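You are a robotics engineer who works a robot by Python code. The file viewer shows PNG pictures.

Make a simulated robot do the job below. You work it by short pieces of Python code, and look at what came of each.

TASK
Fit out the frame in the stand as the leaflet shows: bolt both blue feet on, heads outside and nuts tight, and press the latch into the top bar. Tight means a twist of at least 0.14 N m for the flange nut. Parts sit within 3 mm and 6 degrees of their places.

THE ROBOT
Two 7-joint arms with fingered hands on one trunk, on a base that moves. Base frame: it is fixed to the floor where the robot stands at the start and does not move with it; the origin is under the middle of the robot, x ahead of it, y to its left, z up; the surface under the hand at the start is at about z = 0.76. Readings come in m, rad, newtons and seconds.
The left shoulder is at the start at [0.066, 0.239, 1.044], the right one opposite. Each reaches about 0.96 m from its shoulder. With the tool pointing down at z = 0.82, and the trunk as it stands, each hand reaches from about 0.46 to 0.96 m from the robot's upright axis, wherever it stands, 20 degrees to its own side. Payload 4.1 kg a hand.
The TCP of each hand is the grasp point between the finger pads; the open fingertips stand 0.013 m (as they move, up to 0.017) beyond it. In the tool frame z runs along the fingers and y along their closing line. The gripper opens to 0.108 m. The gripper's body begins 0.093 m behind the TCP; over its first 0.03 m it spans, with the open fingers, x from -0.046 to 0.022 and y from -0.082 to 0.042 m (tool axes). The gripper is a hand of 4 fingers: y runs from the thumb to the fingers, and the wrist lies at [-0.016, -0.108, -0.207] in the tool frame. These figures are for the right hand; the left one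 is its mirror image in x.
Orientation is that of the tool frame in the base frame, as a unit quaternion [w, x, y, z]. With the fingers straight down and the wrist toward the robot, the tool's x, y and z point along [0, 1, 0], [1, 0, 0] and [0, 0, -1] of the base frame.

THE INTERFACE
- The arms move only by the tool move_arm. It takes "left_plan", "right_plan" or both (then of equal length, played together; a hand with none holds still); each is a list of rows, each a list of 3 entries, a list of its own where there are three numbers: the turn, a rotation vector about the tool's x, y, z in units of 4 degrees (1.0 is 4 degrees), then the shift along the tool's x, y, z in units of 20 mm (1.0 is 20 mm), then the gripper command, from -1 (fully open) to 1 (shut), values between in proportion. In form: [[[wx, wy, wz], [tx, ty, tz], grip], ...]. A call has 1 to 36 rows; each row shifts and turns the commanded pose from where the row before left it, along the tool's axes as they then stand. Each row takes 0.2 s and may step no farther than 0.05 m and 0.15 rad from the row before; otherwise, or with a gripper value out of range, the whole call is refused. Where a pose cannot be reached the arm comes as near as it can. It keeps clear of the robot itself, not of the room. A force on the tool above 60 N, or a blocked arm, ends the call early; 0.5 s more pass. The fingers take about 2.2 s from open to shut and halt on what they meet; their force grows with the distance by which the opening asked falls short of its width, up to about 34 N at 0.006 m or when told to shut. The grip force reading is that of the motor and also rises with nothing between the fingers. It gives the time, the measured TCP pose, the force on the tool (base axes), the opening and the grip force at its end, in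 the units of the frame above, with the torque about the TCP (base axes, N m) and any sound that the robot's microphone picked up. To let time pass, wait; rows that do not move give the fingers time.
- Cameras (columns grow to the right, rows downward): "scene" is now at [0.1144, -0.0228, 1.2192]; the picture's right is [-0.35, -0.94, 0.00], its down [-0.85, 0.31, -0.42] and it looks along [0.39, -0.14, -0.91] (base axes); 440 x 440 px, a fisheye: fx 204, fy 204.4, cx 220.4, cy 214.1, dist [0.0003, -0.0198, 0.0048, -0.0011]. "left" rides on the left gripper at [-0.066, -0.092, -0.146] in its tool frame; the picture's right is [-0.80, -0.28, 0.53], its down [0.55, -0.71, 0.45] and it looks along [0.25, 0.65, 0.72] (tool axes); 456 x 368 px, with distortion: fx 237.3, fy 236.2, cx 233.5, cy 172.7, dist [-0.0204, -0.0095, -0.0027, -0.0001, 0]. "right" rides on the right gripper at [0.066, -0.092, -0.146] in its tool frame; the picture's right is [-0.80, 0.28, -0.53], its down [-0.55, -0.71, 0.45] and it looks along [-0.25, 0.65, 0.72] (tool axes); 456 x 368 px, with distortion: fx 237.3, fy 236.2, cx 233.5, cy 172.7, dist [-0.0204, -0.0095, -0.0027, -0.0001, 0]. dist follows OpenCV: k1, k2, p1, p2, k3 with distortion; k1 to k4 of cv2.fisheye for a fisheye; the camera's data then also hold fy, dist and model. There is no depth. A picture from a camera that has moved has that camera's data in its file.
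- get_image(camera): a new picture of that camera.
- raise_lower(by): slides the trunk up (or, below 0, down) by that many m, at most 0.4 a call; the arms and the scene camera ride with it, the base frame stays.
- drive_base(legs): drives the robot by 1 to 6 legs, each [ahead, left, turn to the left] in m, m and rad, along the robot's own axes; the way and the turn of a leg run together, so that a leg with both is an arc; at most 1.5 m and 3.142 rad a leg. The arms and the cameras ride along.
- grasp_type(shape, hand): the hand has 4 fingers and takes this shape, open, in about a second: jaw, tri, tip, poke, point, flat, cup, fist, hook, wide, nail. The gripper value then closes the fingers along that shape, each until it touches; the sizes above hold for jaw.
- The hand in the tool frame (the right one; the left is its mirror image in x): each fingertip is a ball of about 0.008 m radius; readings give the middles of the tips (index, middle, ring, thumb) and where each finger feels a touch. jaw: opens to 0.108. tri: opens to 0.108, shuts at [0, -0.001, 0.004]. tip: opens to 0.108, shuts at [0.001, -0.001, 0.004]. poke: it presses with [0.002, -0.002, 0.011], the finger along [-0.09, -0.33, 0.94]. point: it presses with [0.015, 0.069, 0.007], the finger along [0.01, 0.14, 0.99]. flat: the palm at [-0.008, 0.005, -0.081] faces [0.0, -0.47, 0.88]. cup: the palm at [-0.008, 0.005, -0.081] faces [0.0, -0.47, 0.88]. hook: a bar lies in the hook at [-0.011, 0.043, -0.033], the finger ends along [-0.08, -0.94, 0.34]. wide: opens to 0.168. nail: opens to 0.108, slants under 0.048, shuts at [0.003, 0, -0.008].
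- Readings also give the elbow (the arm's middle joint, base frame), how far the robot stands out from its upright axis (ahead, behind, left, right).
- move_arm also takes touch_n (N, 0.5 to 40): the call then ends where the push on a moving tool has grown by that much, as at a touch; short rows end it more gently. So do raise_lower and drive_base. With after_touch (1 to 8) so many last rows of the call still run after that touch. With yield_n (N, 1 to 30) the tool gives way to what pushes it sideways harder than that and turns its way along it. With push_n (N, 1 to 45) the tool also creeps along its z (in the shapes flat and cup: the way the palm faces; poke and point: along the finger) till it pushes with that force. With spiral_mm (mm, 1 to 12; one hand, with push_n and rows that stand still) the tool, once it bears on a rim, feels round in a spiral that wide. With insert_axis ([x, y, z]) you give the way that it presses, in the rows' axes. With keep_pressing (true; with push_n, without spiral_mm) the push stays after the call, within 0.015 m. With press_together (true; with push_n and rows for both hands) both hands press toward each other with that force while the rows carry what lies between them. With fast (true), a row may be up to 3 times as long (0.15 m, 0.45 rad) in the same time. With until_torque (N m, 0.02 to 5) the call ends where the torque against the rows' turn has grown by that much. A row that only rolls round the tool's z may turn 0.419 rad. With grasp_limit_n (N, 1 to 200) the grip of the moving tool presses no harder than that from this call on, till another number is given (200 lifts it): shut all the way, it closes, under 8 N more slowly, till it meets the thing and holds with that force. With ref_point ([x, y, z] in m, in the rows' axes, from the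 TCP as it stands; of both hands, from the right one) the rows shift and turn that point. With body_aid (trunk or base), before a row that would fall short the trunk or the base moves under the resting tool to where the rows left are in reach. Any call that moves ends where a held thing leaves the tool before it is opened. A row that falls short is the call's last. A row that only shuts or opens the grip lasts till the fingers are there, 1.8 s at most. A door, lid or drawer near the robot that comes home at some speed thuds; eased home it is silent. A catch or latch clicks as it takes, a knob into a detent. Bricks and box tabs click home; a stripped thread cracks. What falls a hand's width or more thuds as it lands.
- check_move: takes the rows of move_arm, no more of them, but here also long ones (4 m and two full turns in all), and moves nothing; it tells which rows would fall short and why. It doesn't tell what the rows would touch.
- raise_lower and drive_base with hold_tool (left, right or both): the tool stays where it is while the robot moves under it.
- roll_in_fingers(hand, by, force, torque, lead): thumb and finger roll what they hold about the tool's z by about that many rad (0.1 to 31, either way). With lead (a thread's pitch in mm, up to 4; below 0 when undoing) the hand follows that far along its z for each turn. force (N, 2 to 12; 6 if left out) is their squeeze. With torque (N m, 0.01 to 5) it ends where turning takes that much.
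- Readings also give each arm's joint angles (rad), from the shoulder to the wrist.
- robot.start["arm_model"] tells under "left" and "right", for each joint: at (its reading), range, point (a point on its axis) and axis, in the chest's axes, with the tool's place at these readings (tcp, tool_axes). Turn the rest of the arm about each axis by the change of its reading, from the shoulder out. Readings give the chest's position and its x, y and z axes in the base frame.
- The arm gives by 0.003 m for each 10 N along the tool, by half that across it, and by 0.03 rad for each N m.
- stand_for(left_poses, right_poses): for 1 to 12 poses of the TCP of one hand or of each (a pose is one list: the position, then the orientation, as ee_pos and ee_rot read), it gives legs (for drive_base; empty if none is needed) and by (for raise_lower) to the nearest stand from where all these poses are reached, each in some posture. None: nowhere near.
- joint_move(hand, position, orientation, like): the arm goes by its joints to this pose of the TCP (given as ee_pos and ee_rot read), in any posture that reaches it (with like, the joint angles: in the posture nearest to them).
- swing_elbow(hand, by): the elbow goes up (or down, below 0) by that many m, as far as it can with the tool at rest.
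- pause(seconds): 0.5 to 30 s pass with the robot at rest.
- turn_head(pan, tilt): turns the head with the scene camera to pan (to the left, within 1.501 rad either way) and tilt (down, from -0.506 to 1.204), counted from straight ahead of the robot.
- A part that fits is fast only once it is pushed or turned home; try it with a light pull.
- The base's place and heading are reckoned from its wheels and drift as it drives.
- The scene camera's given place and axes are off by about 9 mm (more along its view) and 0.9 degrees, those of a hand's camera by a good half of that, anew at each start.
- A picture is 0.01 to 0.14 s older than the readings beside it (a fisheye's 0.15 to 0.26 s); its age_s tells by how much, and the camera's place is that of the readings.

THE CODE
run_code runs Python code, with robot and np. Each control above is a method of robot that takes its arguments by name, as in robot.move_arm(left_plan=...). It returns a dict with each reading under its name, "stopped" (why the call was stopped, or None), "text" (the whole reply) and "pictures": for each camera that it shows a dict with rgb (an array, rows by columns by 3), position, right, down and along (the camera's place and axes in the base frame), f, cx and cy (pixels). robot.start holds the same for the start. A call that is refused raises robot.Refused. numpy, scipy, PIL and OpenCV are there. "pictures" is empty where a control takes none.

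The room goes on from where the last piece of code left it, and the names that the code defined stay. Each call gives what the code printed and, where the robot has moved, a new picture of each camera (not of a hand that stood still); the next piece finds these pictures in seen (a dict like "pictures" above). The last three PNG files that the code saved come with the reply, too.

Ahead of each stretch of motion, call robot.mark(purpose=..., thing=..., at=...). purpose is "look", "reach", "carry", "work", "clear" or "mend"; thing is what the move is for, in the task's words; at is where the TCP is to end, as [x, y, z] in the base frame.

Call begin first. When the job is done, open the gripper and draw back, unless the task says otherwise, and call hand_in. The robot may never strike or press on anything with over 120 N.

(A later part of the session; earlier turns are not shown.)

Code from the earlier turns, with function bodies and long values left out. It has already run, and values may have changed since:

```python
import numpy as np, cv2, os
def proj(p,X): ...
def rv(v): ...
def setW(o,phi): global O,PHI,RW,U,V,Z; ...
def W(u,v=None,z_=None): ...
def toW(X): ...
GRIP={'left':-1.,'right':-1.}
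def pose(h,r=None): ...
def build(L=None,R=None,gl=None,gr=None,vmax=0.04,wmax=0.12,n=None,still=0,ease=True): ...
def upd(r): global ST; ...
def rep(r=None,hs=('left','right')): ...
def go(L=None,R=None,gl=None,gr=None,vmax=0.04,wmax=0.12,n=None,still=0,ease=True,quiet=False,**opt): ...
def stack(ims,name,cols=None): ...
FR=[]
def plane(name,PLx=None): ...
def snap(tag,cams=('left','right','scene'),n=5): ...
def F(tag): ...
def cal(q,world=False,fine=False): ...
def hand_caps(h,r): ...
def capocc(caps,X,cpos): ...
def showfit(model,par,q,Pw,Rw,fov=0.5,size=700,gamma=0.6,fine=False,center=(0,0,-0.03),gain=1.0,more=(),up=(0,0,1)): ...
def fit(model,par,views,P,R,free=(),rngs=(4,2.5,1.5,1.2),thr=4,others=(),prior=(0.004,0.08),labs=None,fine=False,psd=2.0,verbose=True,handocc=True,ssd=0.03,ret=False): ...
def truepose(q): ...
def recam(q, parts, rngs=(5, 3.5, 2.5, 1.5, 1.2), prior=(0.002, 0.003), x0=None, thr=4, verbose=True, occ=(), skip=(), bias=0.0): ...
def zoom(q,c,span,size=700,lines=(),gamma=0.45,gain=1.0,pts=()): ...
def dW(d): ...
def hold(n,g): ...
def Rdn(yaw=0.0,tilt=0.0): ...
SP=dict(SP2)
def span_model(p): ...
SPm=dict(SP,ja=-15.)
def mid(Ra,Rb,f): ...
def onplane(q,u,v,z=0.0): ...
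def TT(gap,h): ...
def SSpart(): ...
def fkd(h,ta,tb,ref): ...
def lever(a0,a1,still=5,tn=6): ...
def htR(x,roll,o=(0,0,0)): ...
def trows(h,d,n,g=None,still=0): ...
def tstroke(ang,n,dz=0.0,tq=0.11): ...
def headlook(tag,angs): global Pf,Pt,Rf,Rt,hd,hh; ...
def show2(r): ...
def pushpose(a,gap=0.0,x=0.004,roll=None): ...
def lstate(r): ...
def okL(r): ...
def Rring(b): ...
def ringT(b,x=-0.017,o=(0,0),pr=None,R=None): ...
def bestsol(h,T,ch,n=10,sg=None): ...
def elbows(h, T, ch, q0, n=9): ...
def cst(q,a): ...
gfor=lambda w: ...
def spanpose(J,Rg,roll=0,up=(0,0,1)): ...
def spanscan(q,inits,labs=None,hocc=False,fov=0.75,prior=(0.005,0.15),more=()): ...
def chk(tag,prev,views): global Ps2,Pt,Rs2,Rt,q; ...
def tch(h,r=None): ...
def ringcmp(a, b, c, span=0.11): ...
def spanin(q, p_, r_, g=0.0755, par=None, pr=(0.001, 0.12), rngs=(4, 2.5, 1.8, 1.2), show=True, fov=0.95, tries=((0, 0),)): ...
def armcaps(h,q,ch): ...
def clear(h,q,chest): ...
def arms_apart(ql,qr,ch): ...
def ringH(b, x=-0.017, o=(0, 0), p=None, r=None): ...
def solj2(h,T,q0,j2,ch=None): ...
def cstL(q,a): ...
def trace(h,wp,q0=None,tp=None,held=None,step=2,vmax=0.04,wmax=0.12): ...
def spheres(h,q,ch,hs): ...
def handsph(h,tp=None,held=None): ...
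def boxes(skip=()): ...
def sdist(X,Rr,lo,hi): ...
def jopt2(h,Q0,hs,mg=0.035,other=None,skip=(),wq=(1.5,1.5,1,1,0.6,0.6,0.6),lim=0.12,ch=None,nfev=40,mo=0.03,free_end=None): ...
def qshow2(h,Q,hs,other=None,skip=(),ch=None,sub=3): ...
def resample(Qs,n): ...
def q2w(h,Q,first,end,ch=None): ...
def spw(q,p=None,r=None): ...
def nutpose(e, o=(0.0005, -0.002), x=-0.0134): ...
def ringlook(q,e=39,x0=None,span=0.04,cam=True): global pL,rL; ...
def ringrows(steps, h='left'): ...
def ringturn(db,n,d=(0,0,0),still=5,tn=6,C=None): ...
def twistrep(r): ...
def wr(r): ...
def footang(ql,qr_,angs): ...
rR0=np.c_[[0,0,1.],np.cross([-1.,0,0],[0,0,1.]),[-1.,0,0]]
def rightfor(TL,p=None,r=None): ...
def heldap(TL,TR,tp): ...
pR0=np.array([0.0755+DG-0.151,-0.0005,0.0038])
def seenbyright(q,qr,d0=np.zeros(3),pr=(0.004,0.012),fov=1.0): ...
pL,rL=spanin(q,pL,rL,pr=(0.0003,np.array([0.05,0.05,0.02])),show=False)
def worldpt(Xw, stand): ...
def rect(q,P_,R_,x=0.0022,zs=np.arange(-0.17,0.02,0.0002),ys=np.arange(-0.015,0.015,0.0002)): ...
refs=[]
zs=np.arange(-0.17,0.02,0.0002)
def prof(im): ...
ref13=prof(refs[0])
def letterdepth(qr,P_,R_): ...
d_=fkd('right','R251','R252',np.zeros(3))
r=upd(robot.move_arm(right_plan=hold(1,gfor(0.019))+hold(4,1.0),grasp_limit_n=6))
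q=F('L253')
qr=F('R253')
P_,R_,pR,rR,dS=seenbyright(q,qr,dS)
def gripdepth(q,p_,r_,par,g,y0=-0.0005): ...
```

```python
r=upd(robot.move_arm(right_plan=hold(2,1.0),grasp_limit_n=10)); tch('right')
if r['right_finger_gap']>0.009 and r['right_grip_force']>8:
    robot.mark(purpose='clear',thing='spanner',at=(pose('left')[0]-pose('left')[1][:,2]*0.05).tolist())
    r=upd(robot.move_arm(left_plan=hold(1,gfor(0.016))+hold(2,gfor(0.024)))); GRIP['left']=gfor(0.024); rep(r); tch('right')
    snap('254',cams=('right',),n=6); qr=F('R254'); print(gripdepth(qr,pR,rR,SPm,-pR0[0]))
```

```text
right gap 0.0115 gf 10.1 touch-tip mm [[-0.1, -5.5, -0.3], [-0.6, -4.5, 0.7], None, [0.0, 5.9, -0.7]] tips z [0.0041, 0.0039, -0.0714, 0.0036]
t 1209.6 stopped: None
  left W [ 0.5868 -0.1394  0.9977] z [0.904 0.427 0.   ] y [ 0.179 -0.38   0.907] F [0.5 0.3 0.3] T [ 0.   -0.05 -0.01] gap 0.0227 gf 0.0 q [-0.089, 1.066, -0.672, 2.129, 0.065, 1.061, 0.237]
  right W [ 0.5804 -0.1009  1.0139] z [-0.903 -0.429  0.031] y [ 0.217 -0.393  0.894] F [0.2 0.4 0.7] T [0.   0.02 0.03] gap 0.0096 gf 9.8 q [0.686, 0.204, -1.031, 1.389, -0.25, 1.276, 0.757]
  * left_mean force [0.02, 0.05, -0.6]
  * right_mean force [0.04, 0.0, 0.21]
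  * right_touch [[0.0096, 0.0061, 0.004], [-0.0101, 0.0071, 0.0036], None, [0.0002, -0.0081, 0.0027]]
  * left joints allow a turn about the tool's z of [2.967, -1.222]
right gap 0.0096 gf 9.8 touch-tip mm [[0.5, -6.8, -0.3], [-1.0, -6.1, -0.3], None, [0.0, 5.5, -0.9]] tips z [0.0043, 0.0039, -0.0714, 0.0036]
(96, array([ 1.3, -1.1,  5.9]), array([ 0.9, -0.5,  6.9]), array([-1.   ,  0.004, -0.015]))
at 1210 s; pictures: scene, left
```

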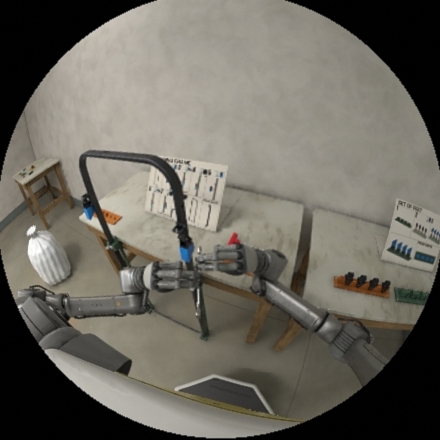

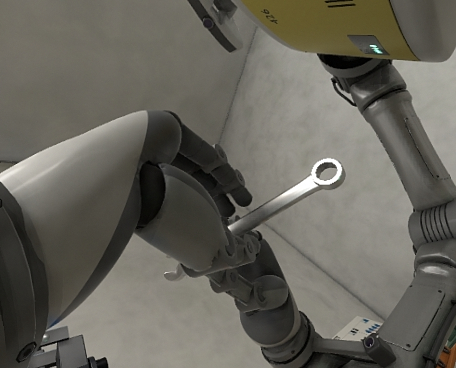

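```python
rR=rR0.copy(); pR=pR0+np.array([0.001,-0.0008,0.0])
hsRs=handsph('right',TT(0.011,'right'),np.array([pR+rR@[0,y,z_] for y,z_ in((0,0),(0.012,0.005),(-0.012,0.005),(0,-0.025),(0,-0.05),(0,-0.075),(0,-0.1),(0,-0.125),(0,-0.158),(0.008,-0.151),(-0.008,-0.151))]))
HSr=span_model(SPm)[0][::4]@rR.T+pR
Pr_,Rr_=pose('right'); Pl_,Rl_=pose('left'); Rlay=Rdn(0,0)
Tab=(W(0.631,0.114,0.815),Rlay)
wr_=[(Pr_-Rr_[:,2]*0.022,Rr_),(W(0.645,-0.02,0.99),mid(Rr_,Rlay,0.1)),(W(0.665,0.085,0.93),mid(Rr_,Rlay,0.35)),(W(0.655,0.115,0.865),mid(Rr_,Rlay,0.7)),Tab]
wl=[(Pl_-Rl_[:,2]*0.03,Rl_),(Pl_-Rl_[:,2]*0.075+dW([0,0,-0.01]),Rl_)]
Qs=trace('right',wr_,tp=TT(0.011,'right'),held=HSr,step=2,wmax=0.11)
print([round(float(-mid(Rr_,Rlay,f)[2,2]),2) for f in(0.1,0.35,0.7)])
Ql=trace('left',wl,tp=TT(0.024,'left'),step=2)
print(robot.check_move(**build(R=wr_,wmax=0.11))['text'][:300])
```

```text
0 [ 0.596 -0.093  1.013] [ 0.68  0.23 -1.02  1.39 -0.24  1.3   0.77] 0.0 (0.063, 'j6-bench') (0.0799, 'held-lugR') 0.21
2 [ 0.631 -0.042  0.997] [ 0.65  0.33 -0.97  1.4  -0.2   1.23  0.83] 0.0 (0.048, 'j6-bench') (0.0915, 'wrist-bench') 0.23
4 [0.649 0.001 0.978] [ 0.61  0.39 -0.94  1.42 -0.18  1.07  0.89] 0.0 (0.04, 'j6-bench') (0.0835, 'wrist-bench') 0.24
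6 [0.655 0.034 0.959] [ 0.57  0.43 -0.92  1.47 -0.17  0.88  0.95] 0.0 (0.039, 'j6-bench') (0.0818, 'wrist-bench') 0.25
8 [0.662 0.068 0.94 ] [ 0.55  0.46 -0.9   1.51 -0.18  0.67  1.01] 0.0 (0.044, 'j6-bench') (0.0858, 'wrist-bench') 0.25
10 [0.664 0.088 0.923] [ 0.53  0.49 -0.9   1.59 -0.2   0.41  1.08] 0.0 (0.057, 'j6-bench') (0.0968, 'wrist-bench') 0.25
12 [0.662 0.095 0.908] [ 0.52  0.51 -0.94  1.69 -0.23  0.11  1.16] 0.0 (0.079, 'j6-bench') (0.1044, 'held-footR') 0.25
14 [0.659 0.102 0.893] [ 0.56  0.53 -1.01  1.78 -0.23 -0.19  1.24] 0.0 (0.104, 'j6-bench') (0.0851, 'held-footR') 0.25
16 [0.657 0.109 0.878] [ 0.63  0.53 -1.09  1.84 -0.18 -0.5   1.3 ] 0.0 (0.129, 'j6-bench') (0.0694, 'held-footR') 0.24
18 [0.654 0.115 0.864] [ 0.7   0.49 -1.14  1.86 -0.09 -0.8   1.33] 0.0 (0.132, 'wr-bench') (0.0687, 'held-footR') 0.24
20 [0.648 0.115 0.85 ] [ 0.77  0.41 -1.17  1.86  0.   -1.08  1.36] 0.0 (0.131, 'wr-bench') (0.0624, 'th1-sstand') 0.23
22 [0.642 0.114 0.837] [ 0.83  0.32 -1.18  1.79  0.1  -1.33  1.38] 0.0 (0.127, 'wr-bench') (0.0508, 'th1-sstand') 0.23
24 [0.635 0.114 0.824] [ 0.88  0.21 -1.16  1.68  0.19 -1.53  1.41] 0.0 (0.116, 'wr-lugR') (0.0392, 'th1-sstand') 0.22
26 [0.631 0.114 0.815] [ 0.92  0.14 -1.15  1.58  0.25 -1.64  1.43] 0.0 (0.097, 'j6-lugR') (0.0316, 'th1-sstand') 0.22
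[0.05, 0.36, 0.83]
0 [ 0.553 -0.156  0.996] [-0.16  1.13 -0.62  2.1   0.09  1.17  0.23] 0.0 (0.104, 'wr-lugR') (0.0926, 'th0-footR') 0.17
1 [ 0.519 -0.171  0.988] [-0.23  1.19 -0.59  2.06  0.1   1.28  0.22] 0.0 (0.129, 'wr-lugR') (0.1032, 'th1-footR') 0.18
every row is in reach
right fingertips at the last pose, as now bent (base frame): [[0.952, 1.047, 0.811], [0.97, 1.051, 0.811], [0.991, 1.037, 0.886], [0.966, 1.023, 0.812]]
at 1210 s; pictures: scene
```

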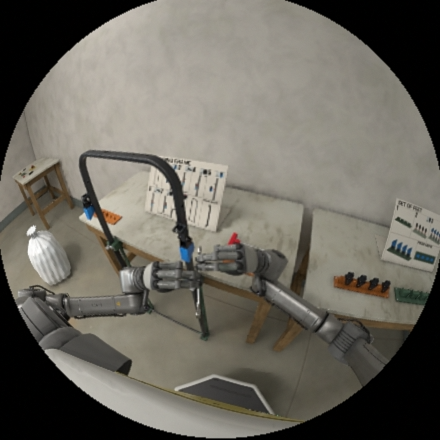

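```python
rr_=build(R=wr_,wmax=0.115,vmax=0.03)['right_plan']; rl_=build(L=wl,n=6)['left_plan']
rr_=hold(1,1.0)+rr_; rl_=rl_+hold(len(rr_)-len(rl_),GRIP['left']); print(len(rr_))
robot.mark(purpose='carry',thing='spanner',at=W(0.6295,0.1138,0.7832).tolist())
r=upd(robot.move_arm(left_plan=rl_,right_plan=rr_)); rep(r); tch('right')
snap('255',cams=('right',),n=3); qr=F('R255')
def spwR(q): Pt,Rt=truepose(q); return Pt+Rt@pR,Rt@rR
recam(qr,SSpart(),occ=[(span_model(SPm)[3],*spwR(qr))],rngs=(7,5,3.5,2.5,1.5,1.2),prior=(0.003,0.004))
print(gripdepth(qr,pR+[0,0,0.0015],rR,SPm,-pR0[0])); Pt,Rt=truepose(qr); print(toW(Pt),(RW.T@Rt).round(3))
stack([showfit(span_model,SPm,qr,*spwR(qr),fov=1.0,size=900,fine=True,center=(0,0,-0.08),more=SSpart(),gain=1.2)],'a.png')
```

```text
28
t 1215.7 stopped: None
  left W [ 0.5193 -0.1696  0.9861] z [0.904 0.427 0.   ] y [ 0.179 -0.38   0.907] F [-0.2  0.2  1. ] T [-0.01  0.    0.03] gap 0.0227 gf 0.2 q [-0.234, 1.183, -0.581, 2.061, 0.094, 1.279, 0.22]
  right W [0.6307 0.1126 0.8158] z [-0.006  0.003 -1.   ] y [-0.003  1.     0.003] F [ 0.1  0.2 -0.5] T [ 0.01 -0.03 -0.01] gap 0.0099 gf 10.2 q [0.895, 0.126, -1.126, 1.595, 0.222, -1.653, 1.41]
  * right_touch [[0.0085, 0.0077, 0.0045], [-0.0103, 0.0082, 0.0034], None, [0.0003, -0.0079, 0.0035]]
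  * left joints allow a turn about the tool's z of [4.363, -1.396]
  * right joints allow a turn about the tool's z of [0.698, -2.793]
right gap 0.0099 gf 10.2 touch-tip mm [[-0.9, -4.5, 0.0], [-1.2, -5.0, -0.5], None, [0.1, 5.7, -0.1]] tips z [0.0045, 0.0039, -0.0714, 0.0036]
n 99 rms 0.18 TCP err W mm [-0.4 -0.3 -0.7] rot mrad [-1.1  1.1 -5.2]
(78, array([ 5.8, -0.4,  7.8]), array([ 5.9, -0.5,  7.6]), array([-0.989, -0.036, -0.146]))
[0.6303 0.1123 0.8151] [[-1.     0.002 -0.007]
 [ 0.002  1.     0.001]
 [ 0.007  0.001 -1.   ]]
at 1216 s; pictures: scene, right, left, a.png
```

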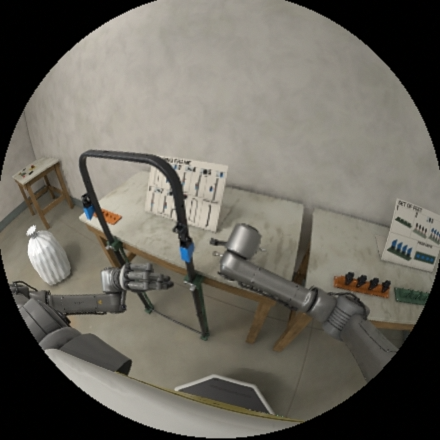

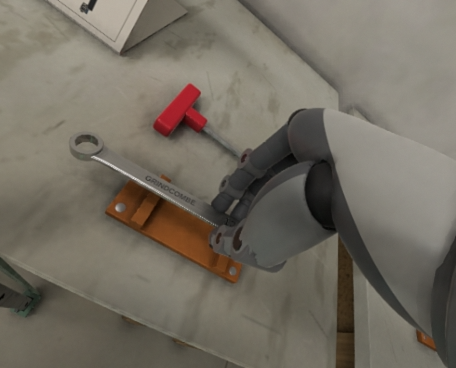

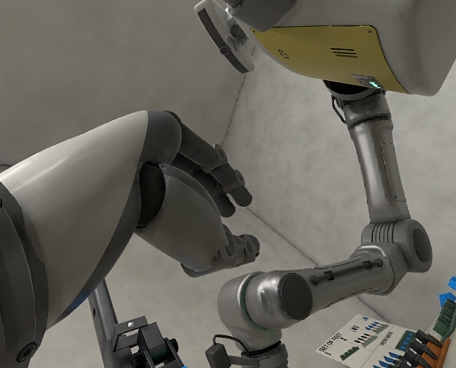

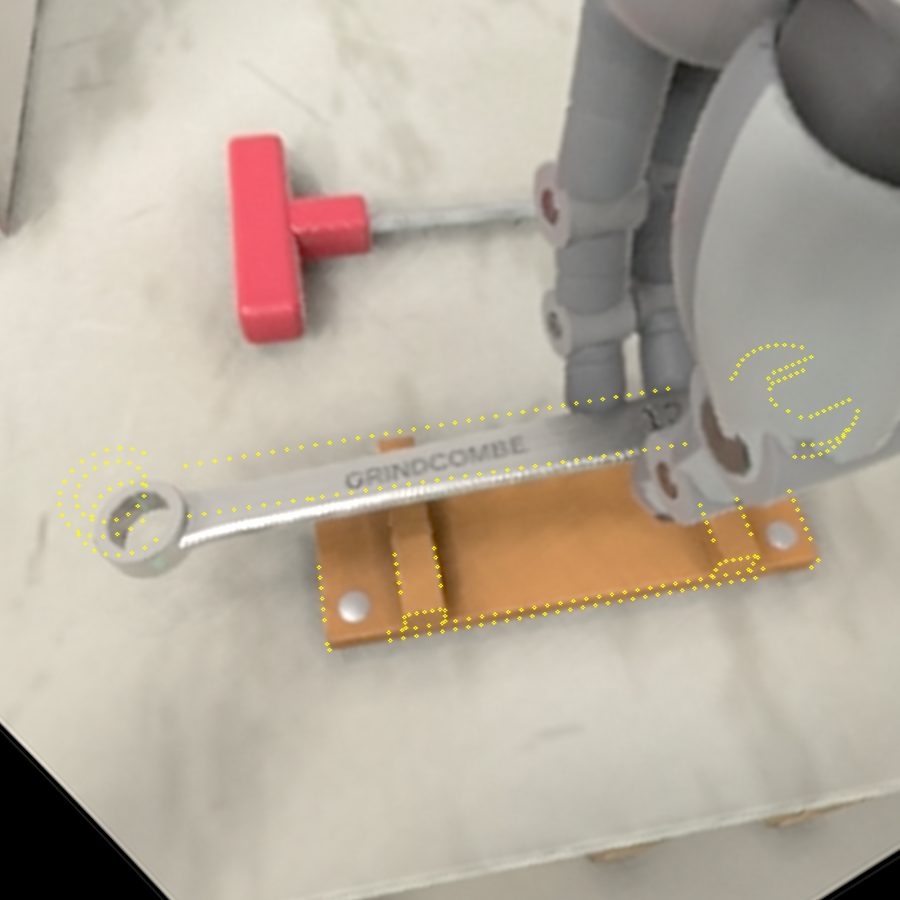

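```python
P,R=pose('right'); e_=toW(Pt)-toW(P)
go(R=(W(np.array([0.6288,0.1142,0.7842])-e_),R),n=6,still=1,touch_n=2.5); tch('right')
snap('256',cams=('right',),n=5); qr=F('R256')
recam(qr,SSpart(),occ=[(span_model(SPm)[3],*spwR(qr))],rngs=(4,2.5,1.5,1.2),prior=(0.003,0.004),x0=F('R255')['e'])
Pt,Rt=truepose(qr); print(toW(Pt))
P0_,R0_=spanpose((0.664,0.114,0.779),(0.513,0.114,0.779))
P_,R_,_,_=fit(span_model,SP,[(qr,None)],P0_,R0_,fine=True,prior=(0.002,0.03),ssd=0.002,rngs=(6,4,2.5,1.5,1.2)); print(toW(P_),toW(P_+R_@[0,0,-0.151]))
stack([showfit(span_model,SP,qr,P_,R_,fov=1.0,size=900,fine=True,center=(0,0,-0.08),more=SSpart(),gain=1.2)],'a.png')
```

```text
t 1217.8 stopped: None
  right W [0.6298 0.1148 0.7842] z [-0.004  0.002 -1.   ] y [-0.003  1.     0.002] F [0.4 0.3 0.3] T [-0.01  0.   -0.01] gap 0.0095 gf 10.0 q [0.874, 0.12, -1.164, 1.527, 0.202, -1.576, 1.429]
  * right_touch [[0.01, 0.0067, 0.0039], [-0.0102, 0.0082, 0.004], None, [-0.0004, -0.0078, 0.0032]]
  * right joints allow a turn about the tool's z of [1.047, -2.618]
right gap 0.0095 gf 10.0 touch-tip mm [[-0.1, -4.7, -0.7], [-1.1, -5.0, 0.1], None, [-0.6, 5.8, -0.4]] tips z [0.0046, 0.0039, -0.0714, 0.0036]
n 109 rms 0.16 TCP err W mm [-0.7  0.9 -0.3] rot mrad [ 0.2  0.  -4.7]
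[0.6292 0.1157 0.7839]
n [102] rms px 0.27 moved mm [-1.1  1.8 -2.1] deg [ 0.3 -0.1 -1.8] sd [0.39 0.68 1.2 ] [0.28 0.44 0.53] scale [-0.001] {}
[0.6629 0.1158 0.7769] [0.5119 0.1152 0.7771]
at 1218 s; pictures: scene, right, a.png
```

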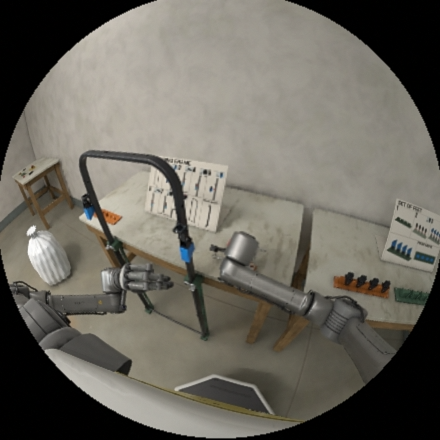

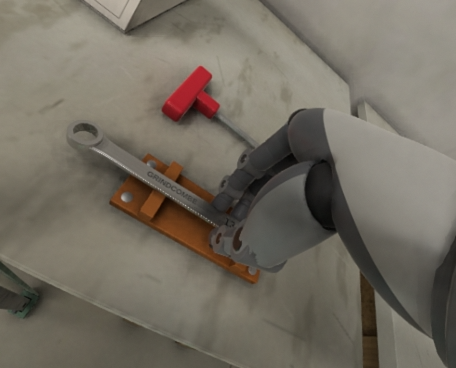

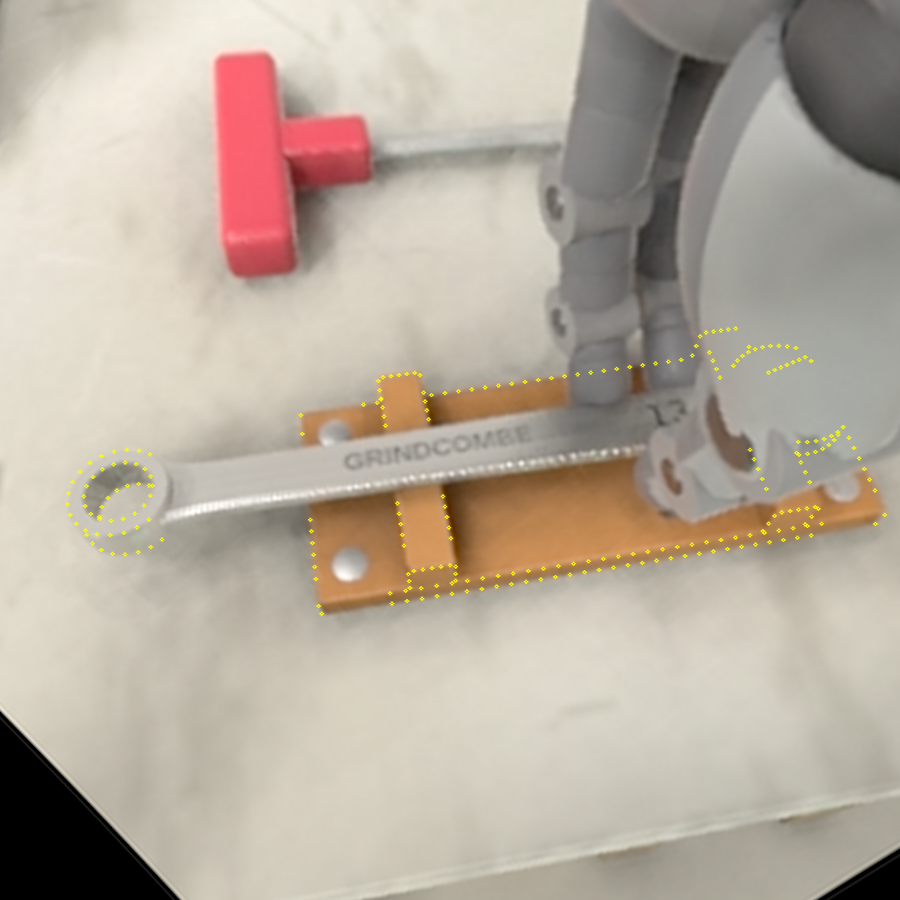

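```python
def zoomW(tag,Xw,span,size=700,**k):
    f_=F(tag); return zoom(f_,worldpt(W(Xw),f_['stand']),span,size=size,**k)
def seers(Xw,maxd=0.5,cams=('left','right','scene')):
    o=[]
    for f_ in FR:
        if f_['cam'] not in cams: continue
        c=cal(f_,fine=True); X=worldpt(W(Xw),f_['stand']); d=X-c['position']; L=np.linalg.norm(d)
        if L>maxd or d@c['along']<0.3*L: continue
        uv=np.ravel(proj(c,X[None])); H_,W_=f_['rgb'].shape[:2]
        if not(12<uv[0]<W_-12 and 12<uv[1]<H_-12): continue
        if any(capocc(hand_caps(h,f_['st']),X[None],c['position'])[0] for h in('left','right')): continue
        o.append((round(float(L),2),f_['tag'],(RW.T@d/L).round(1).tolist()))
    return sorted(o)
print(seers((-0.245,0.127,0.79),0.45)); print(seers((0.23,0.008,1.22),0.5)[:60])
f_=F('R3'); stack([zoomW('R3',(0.245,0.33,0.89),0.5,size=1400,gamma=0.8)],'a.png')
```

```text
[(0.16, 'R28', [0.4, -0.1, -0.9]), (0.16, 'R29', [0.4, -0.1, -0.9]), (0.18, 'R27', [0.3, -0.1, -0.9]), (0.19, 'R131', [0.4, 0.2, -0.9]), (0.19, 'R30', [0.3, -0.1, -0.9]), (0.2, 'L17', [-0.1, 0.5, -0.9]), (0.2, 'L18', [-0.1, 0.5, -0.9]), (0.22, 'L16', [-0.1, 0.4, -0.9]), (0.23, 'L19', [-0.1, 0.4, -0.9]), (0.23, 'R132', [0.4, 0.2, -0.9]), (0.24, 'R130', [0.4, 0.3, -0.9]), (0.29, 'L6', [0.6, 0.0, -0.8]), (0.31, 'R127', [0.2, 0.7, -0.7]), (0.31, 'R128', [0.2, 0.7, -0.7]), (0.31, 'R129', [0.2, 0.7, -0.7]), (0.33, 'L128', [0.4, 0.9, -0.3]), (0.33, 'L129', [0.4, 0.9, -0.3]), (0.34, 'L10', [0.3, 0.0, -0.9]), (0.35, 'R58', [-0.6, 0.8, -0.2]), (0.35, 'R59', [-0.6, 0.8, -0.2]), (0.35, 'R60', [-0.6, 0.8, -0.2]), (0.35, 'R61', [-0.6, 0.8, -0.2]), (0.35, 'R62', [-0.6, 0.8, -0.2]), (0.35, 'R63', [-0.6, 0.8, -0.2]), (0.36, 'L20', [0.2, 0.6, -0.8]), (0.37, 'L21', [0.1, 0.6, -0.7]), (0.38, 'L127', [0.4, 0.9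, -0.3]), (0.43, 'L3', [0.1, 0.7, -0.7])]
[(0.38, 'L102', [0.8, 0.5, 0.3]), (0.42, 'R64', [-0.5, 0.6, 0.6]), (0.42, 'R65', [-0.5, 0.6, 0.6]), (0.47, 'S120', [-0.6, 0.7, -0.3]), (0.48, 'R140', [-0.7, 0.4, 0.6]), (0.48, 'S133', [-0.3, 0.9, -0.3]), (0.48, 'S134', [-0.3, 0.9, -0.3]), (0.48, 'S135', [-0.3, 0.9, -0.3]), (0.48, 'S136', [-0.3, 0.9, -0.3]), (0.48, 'S137', [-0.3, 0.9, -0.3]), (0.48, 'S138', [-0.3, 0.9, -0.3]), (0.48, 'S139', [-0.3, 0.9, -0.3]), (0.48, 'S140', [-0.3, 0.9, -0.3]), (0.48, 'S141', [-0.3, 0.9, -0.3]), (0.48, 'S142', [-0.3, 0.9, -0.3]), (0.48, 'S143', [-0.3, 0.9, -0.3]), (0.48, 'S144', [-0.3, 0.9, -0.3]), (0.48, 'S145', [-0.3, 0.9, -0.3]), (0.48, 'S146', [-0.3, 0.9, -0.3]), (0.48, 'S147', [-0.3, 0.9, -0.3]), (0.48, 'S148', [-0.3, 0.9, -0.3]), (0.48, 'S149', [-0.3, 0.9, -0.3]), (0.49, 'R139', [-0.7, 0.4, 0.6]), (0.49, 'R220', [-0.8, 0.4, 0.5]), (0.49, 'S168', [-0.3, 0.9, -0.4]), (0.49, 'S172', [-0.3, 0.9, -0.4]), (0.49, 'S173', [-0.3, 0.9, -0.4]), (0.49, 'S174', [-0.3, 0.9, -0.4]), (0.49, 'S175', [-0.3, 0.9, -0.4]), (0.49, 'S176', [-0.3, 0.9, -0.4]), (0.49, 'S177', [-0.3, 0.9, -0.4]), (0.49, 'S178', [-0.3, 0.9, -0.4]), (0.49, 'S179', [-0.3, 0.9, -0.4]), (0.49, 'S180', [-0.3, 0.9, -0.4]), (0.49, 'S181', [-0.3, 0.9, -0.4]), (0.49, 'S182', [-0.3, 0.9, -0.4]), (0.49, 'S184', [-0.3, 0.9, -0.4]), (0.49, 'S185', [-0.3, 0.9, -0.4]), (0.49, 'S186', [-0.3, 0.9, -0.4]), (0.49, 'S187', [-0.3, 0.9, -0.4]), (0.49, 'S188', [-0.3, 0.9, -0.4]), (0.49, 'S189', [-0.3, 0.9, -0.4]), (0.49, 'S190', [-0.3, 0.9, -0.4]), (0.49, 'S191', [-0.3, 0.9, -0.4]), (0.49, 'S192', [-0.3, 0.9, -0.4]), (0.49, 'S193', [-0.3, 0.9, -0.4]), (0.49, 'S194', [-0.3, 0.9, -0.4]), (0.49, 'S195', [-0.3, 0.9, -0.4]), (0.49, 'S196', [-0.3, 0.9, -0.4]), (0.49, 'S197', [-0.3, 0.9, -0.4]), (0.49, 'S198', [-0.3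, 0.9, -0.4]), (0.49, 'S199', [-0.3, 0.9, -0.4]), (0.49, 'S221', [-0.3, 0.9, -0.4]), (0.49, 'S222', [-0.3, 0.9, -0.4]), (0.5, 'R138', [-0.7, 0.4, 0.5]), (0.5, 'R142', [-0.7, 0.4, 0.6]), (0.5, 'R176', [-0.8, 0.3, 0.5]), (0.5, 'R177', [-0.8, 0.3, 0.5]), (0.5, 'R178', [-0.8, 0.3, 0.5]), (0.5, 'R179', [-0.8, 0.3, 0.5])]
at 1218 s; pictures: a.png
```

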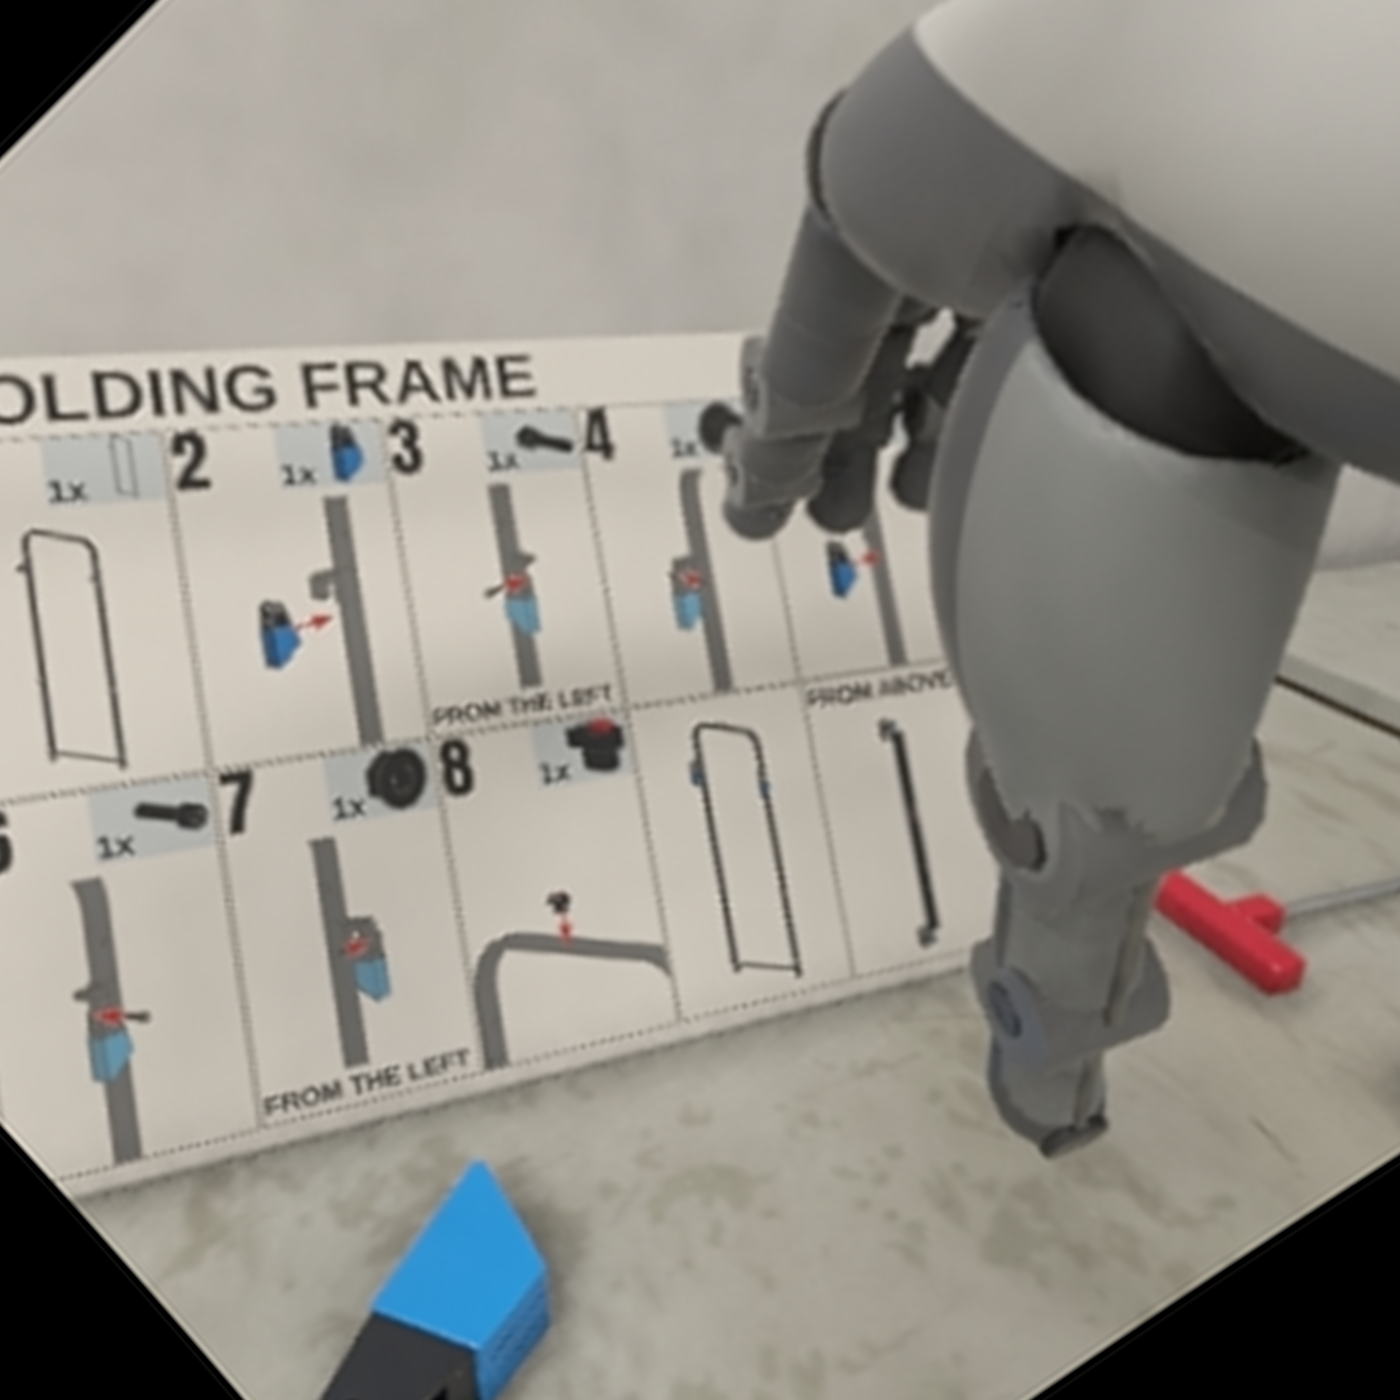

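```python
stack([zoomW(t,(-0.245,0.127,0.785),0.085,size=490,gamma=0.5,gain=1.2) for t in('R28','R131','L17','R130','L6','R128','L129','L128','R60')],'a.png',3)
stack([zoomW(t,(0.18,0.008,1.22),0.3,size=740,gamma=0.6,gain=1.2) for t in('S222','S120','S223','L102')],'b.png',2)
f_=F('R3'); c=cal(f_,fine=True); P0,ax,ay,_,_=plane('leaf'); print(P0,ax,ay)
stack([zoomW('R3',(0.218,0.317,0.872),0.06,size=740,gamma=0.7,gain=1.1),zoomW('R3',(0.2,0.285,0.815),0.09,size=740,gamma=0.7,gain=1.1)],'c.png')
```

```text
[0.5886 1.1816 0.895 ] [0.9896 0.1436 0.    ] [-0.0718  0.4948  0.866 ]
at 1218 s; pictures: a.png, b.png, c.png
```

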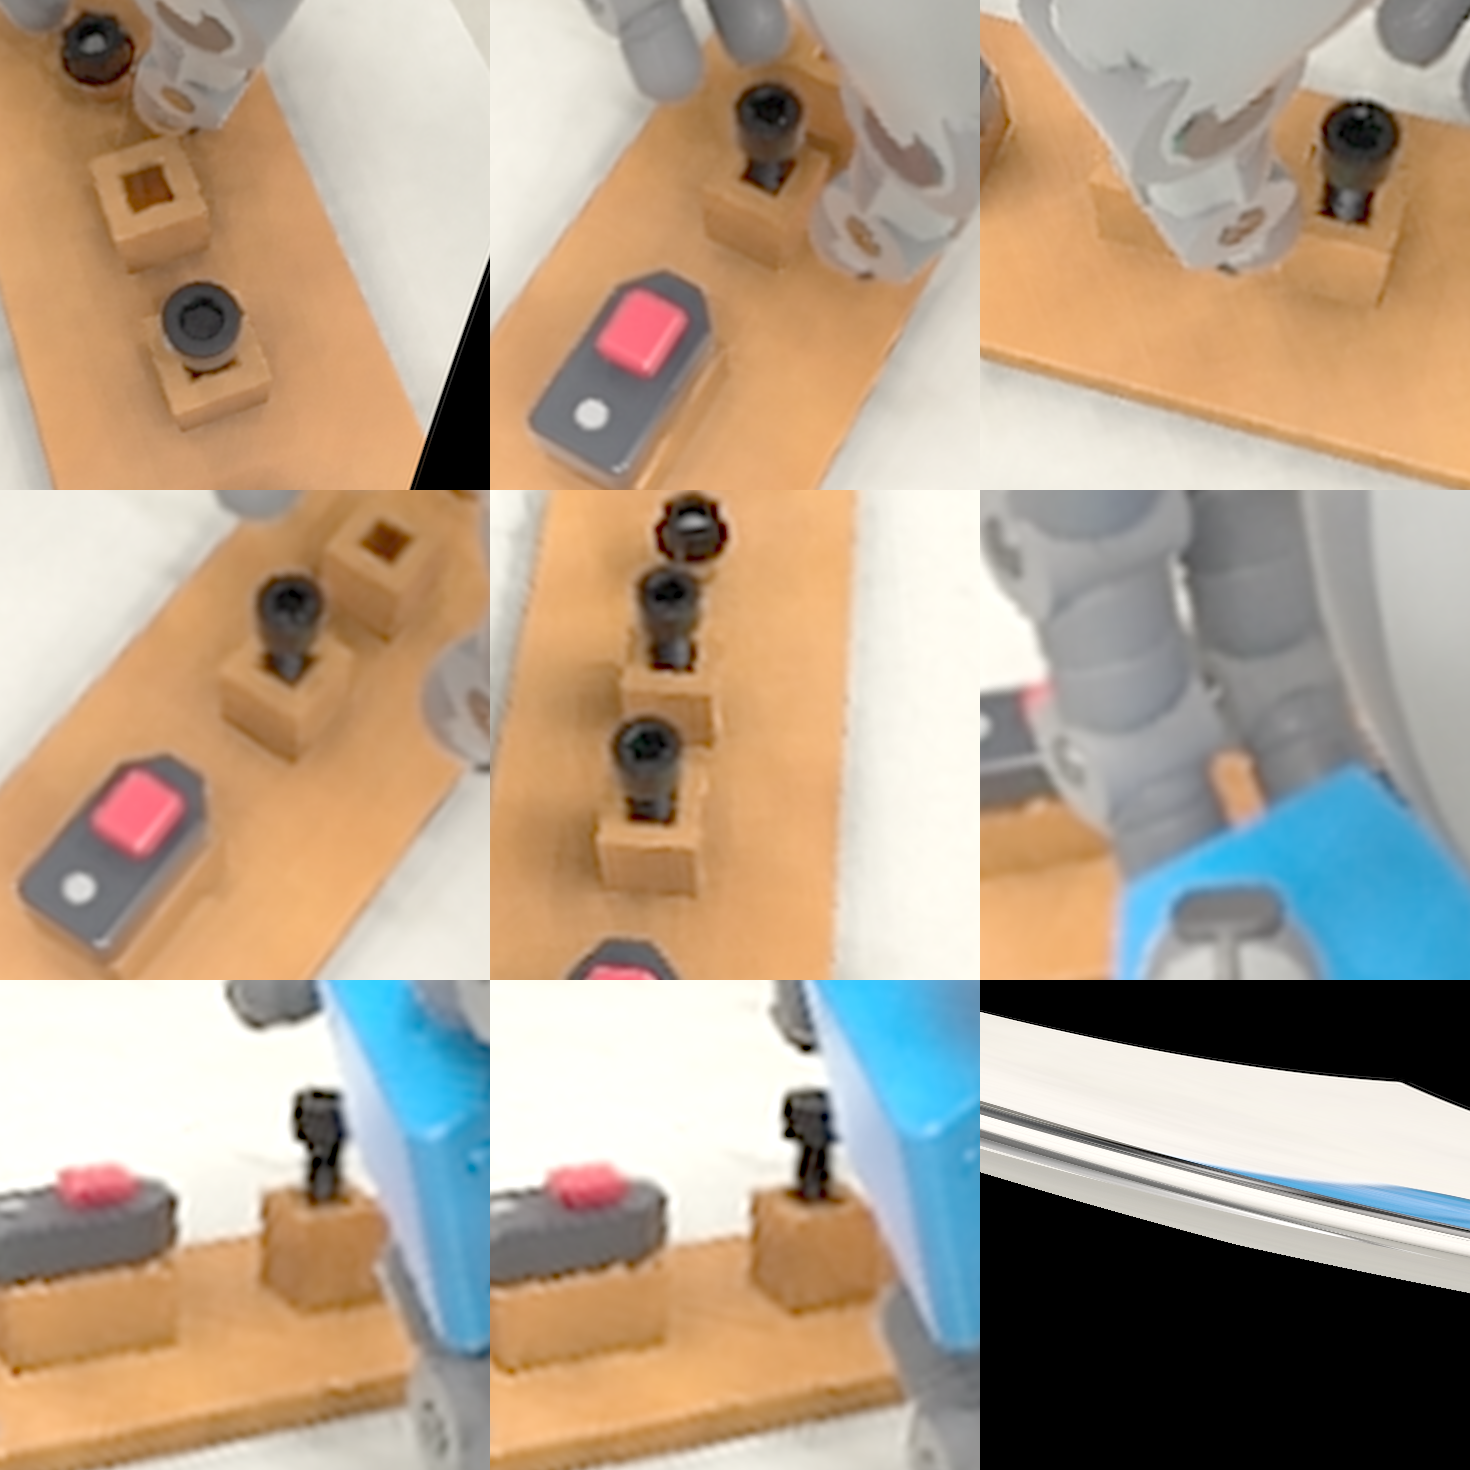

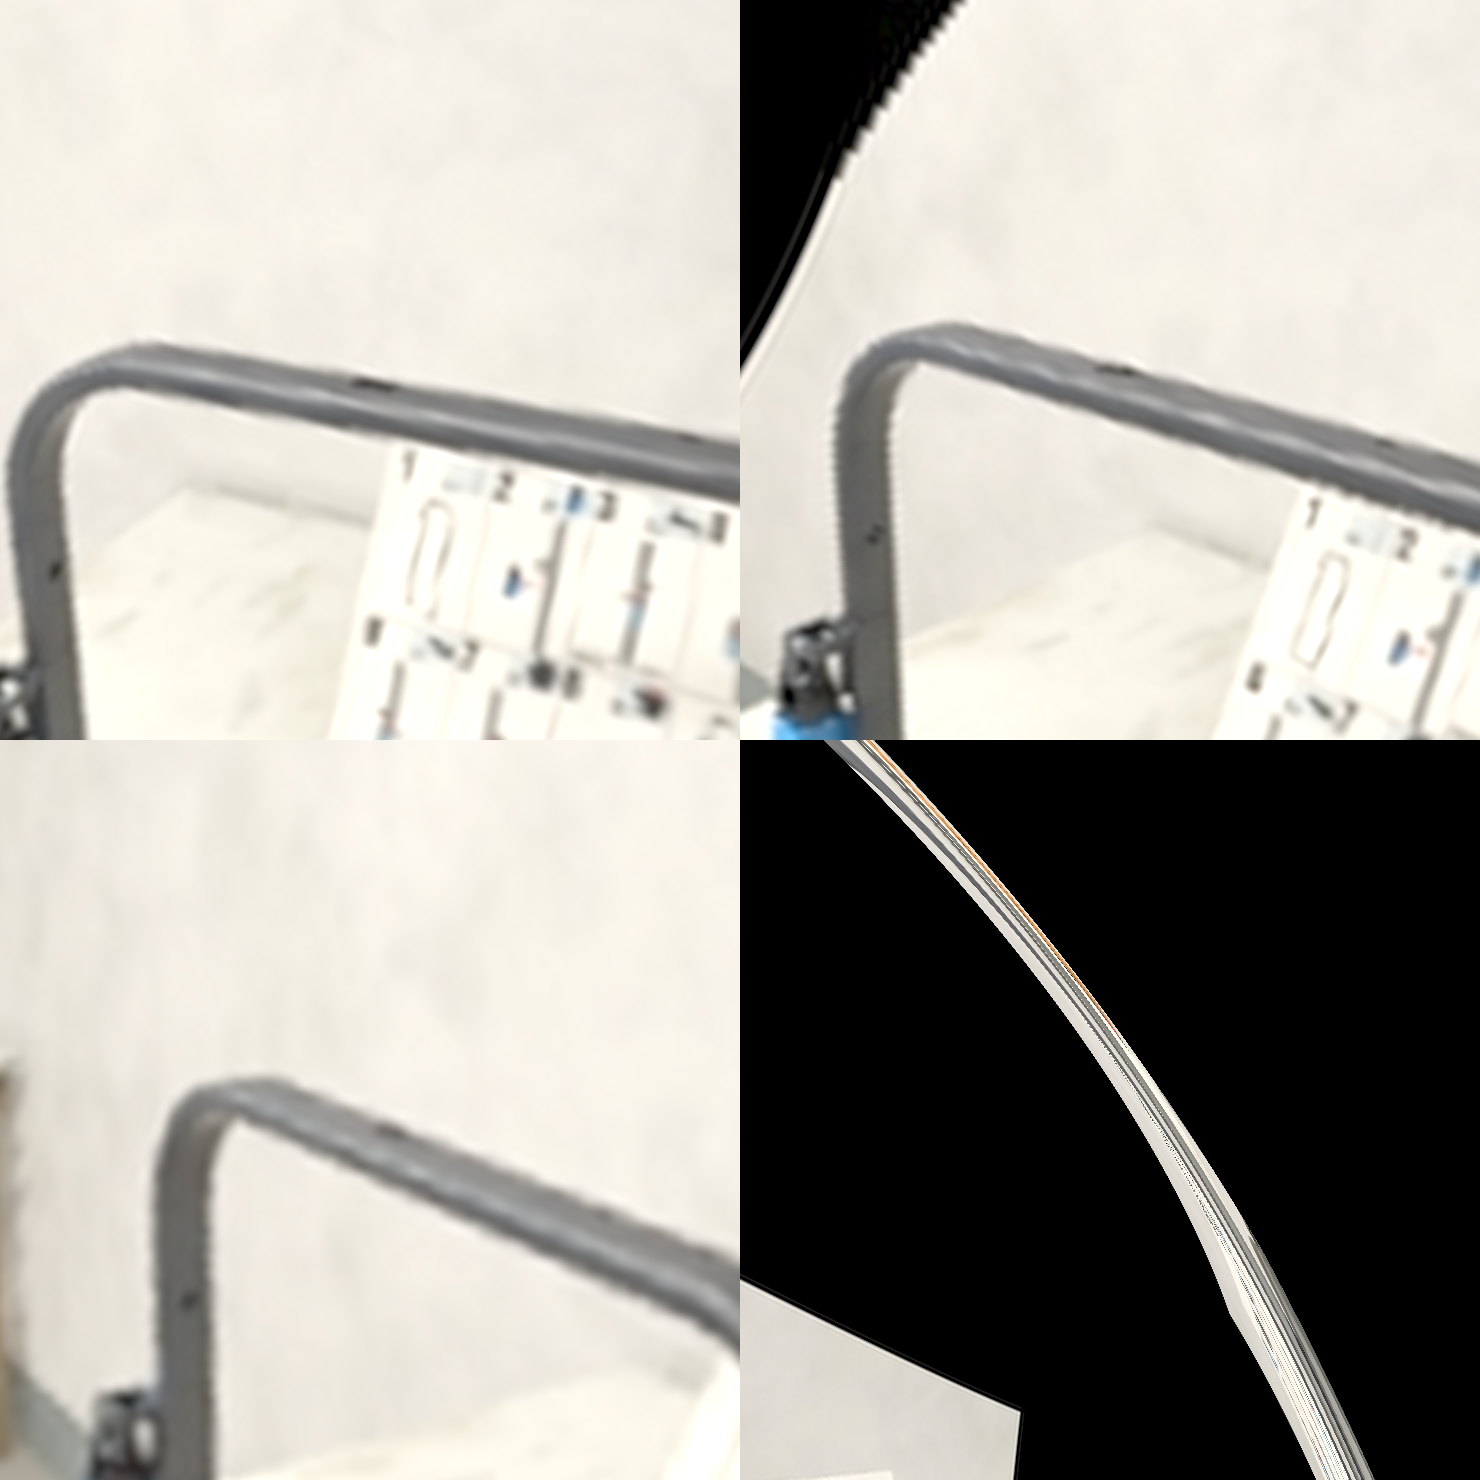

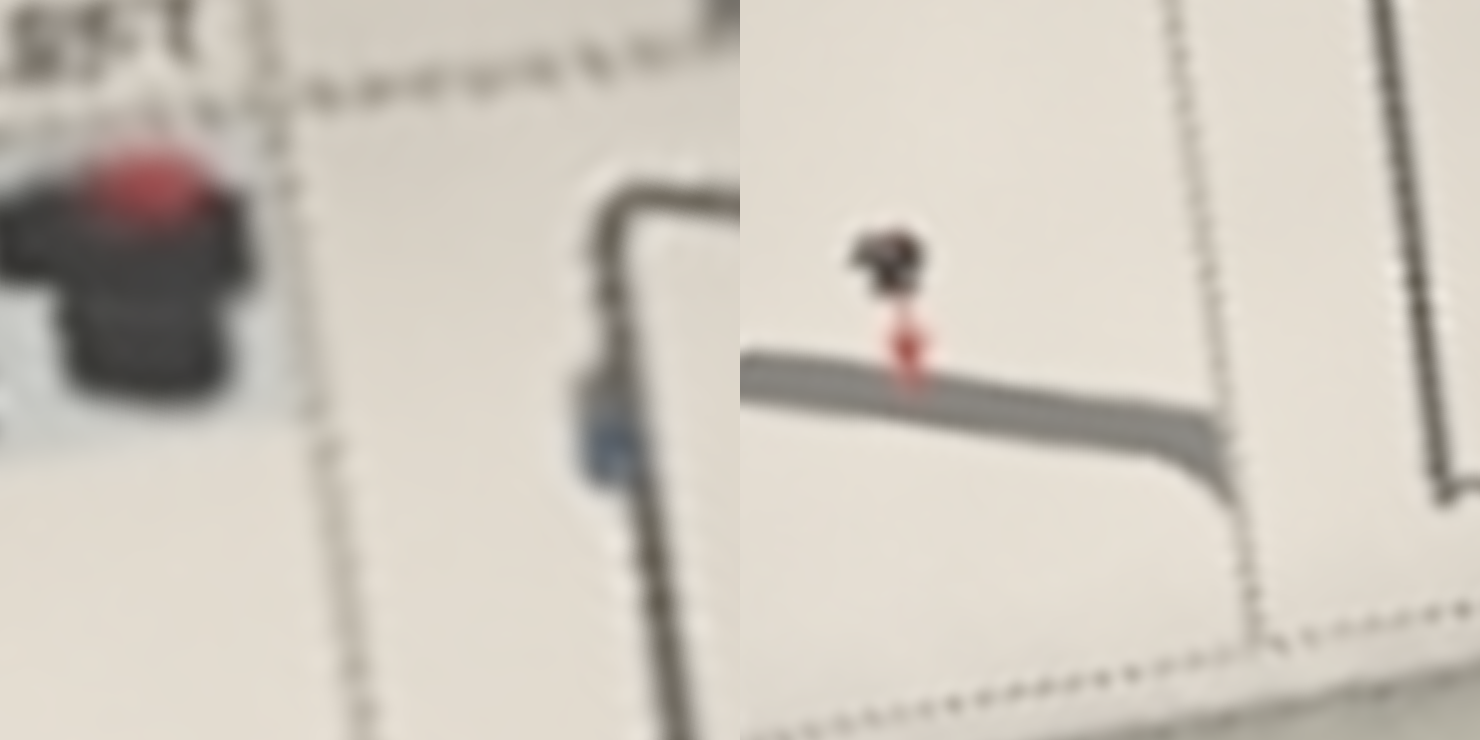

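```python
def worldpt(X,stand): return X
LC=np.array([-0.245,0.127,0.788]); print(seers(LC,0.45)[:24])
tagsL=('R131','R130','L6','L10','L129','L130')
stack([zoomW(t,LC,0.07,size=490,gamma=0.5,gain=1.1) for t in tagsL],'a.png',3)
for tag,uv in(('L41',(212,30)),('R150',(220,124)),('R157',(228,135)),('L239',(44,32))):
    f_=F(tag); x0,y0=uv; pt=f_['rgb'][max(0,y0-30):y0+30,max(0,x0-30):x0+30].astype(float); m=(pt[...,2]-pt[...,0])>50; yy,xx=np.nonzero(m)
    print(tag,onplane(cal(f_,fine=True),xx.mean()+max(0,x0-30),yy.mean()+max(0,y0-30),0.02).round(3))
SC=np.array([0.18,0.008,1.22]); sv=seers(SC,0.8,('scene',)); seen_=set(); tg=[]
for d,t,dr in sv:
    k=(F(t)['stand'],tuple(dr))
    if k not in seen_: seen_.add(k); tg.append((t,d,dr))
print(tg)
stack([zoomW(t,SC,0.12,size=370,gamma=0.7,gain=1.1) for t,_,_ in tg[:12]],'b.png',4)
```

```text
[(0.15, 'R28', [-0.1, -0.0, -1.0]), (0.15, 'R29', [-0.1, -0.0, -1.0]), (0.18, 'R131', [0.3, 0.3, -0.9]), (0.18, 'R27', [-0.1, -0.1, -1.0]), (0.18, 'R30', [-0.1, -0.1, -1.0]), (0.22, 'R132', [0.2, 0.2, -0.9]), (0.23, 'L17', [-0.4, 0.5, -0.8]), (0.23, 'L18', [-0.4, 0.5, -0.8]), (0.23, 'R130', [0.3, 0.3, -0.9]), (0.25, 'L16', [-0.4, 0.5, -0.8]), (0.26, 'L19', [-0.4, 0.4, -0.8]), (0.26, 'L6', [0.4, 0.1, -0.9]), (0.31, 'R127', [0.1, 0.7, -0.7]), (0.31, 'R128', [0.1, 0.7, -0.7]), (0.31, 'R129', [0.1, 0.7, -0.7]), (0.32, 'L128', [0.3, 0.9, -0.4]), (0.32, 'L129', [0.3, 0.9, -0.4]), (0.37, 'L127', [0.3, 0.9, -0.3]), (0.39, 'R62', [-0.7, 0.7, -0.2]), (0.4, 'L25', [0.7, 0.1, -0.7]), (0.4, 'L26', [0.7, 0.1, -0.7]), (0.4, 'L27', [0.7, 0.1, -0.7]), (0.4, 'L28', [0.7, 0.1, -0.7]), (0.4, 'L30', [0.7, 0.1, -0.7])]
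L41 [ 0.289 -0.973  0.02 ]
R150 [ 0.298 -0.979  0.02 ]
R157 [ 0.3   -0.981  0.02 ]
L239 [ 0.289 -0.974  0.02 ]
[('S133', 0.5, [-0.4, 0.9, -0.3]), ('S168', 0.51, [-0.4, 0.8, -0.4]), ('S187', 0.51, [-0.4, 0.8, -0.3]), ('S120', 0.53, [-0.7, 0.7, -0.3]), ('S108', 0.54, [0.5, 0.8, -0.3]), ('S157', 0.55, [-0.4, 0.8, -0.5]), ('S6', 0.61, [0.8, 0.5, -0.1]), ('S10', 0.63, [0.8, 0.5, -0.3]), ('S127', 0.65, [0.7, 0.7, -0.2]), ('S224', 0.69, [-0.8, 0.5, -0.3]), ('S2', 0.73, [0.4, 0.9, -0.1])]
at 1218 s; pictures: a.png, b.png
```

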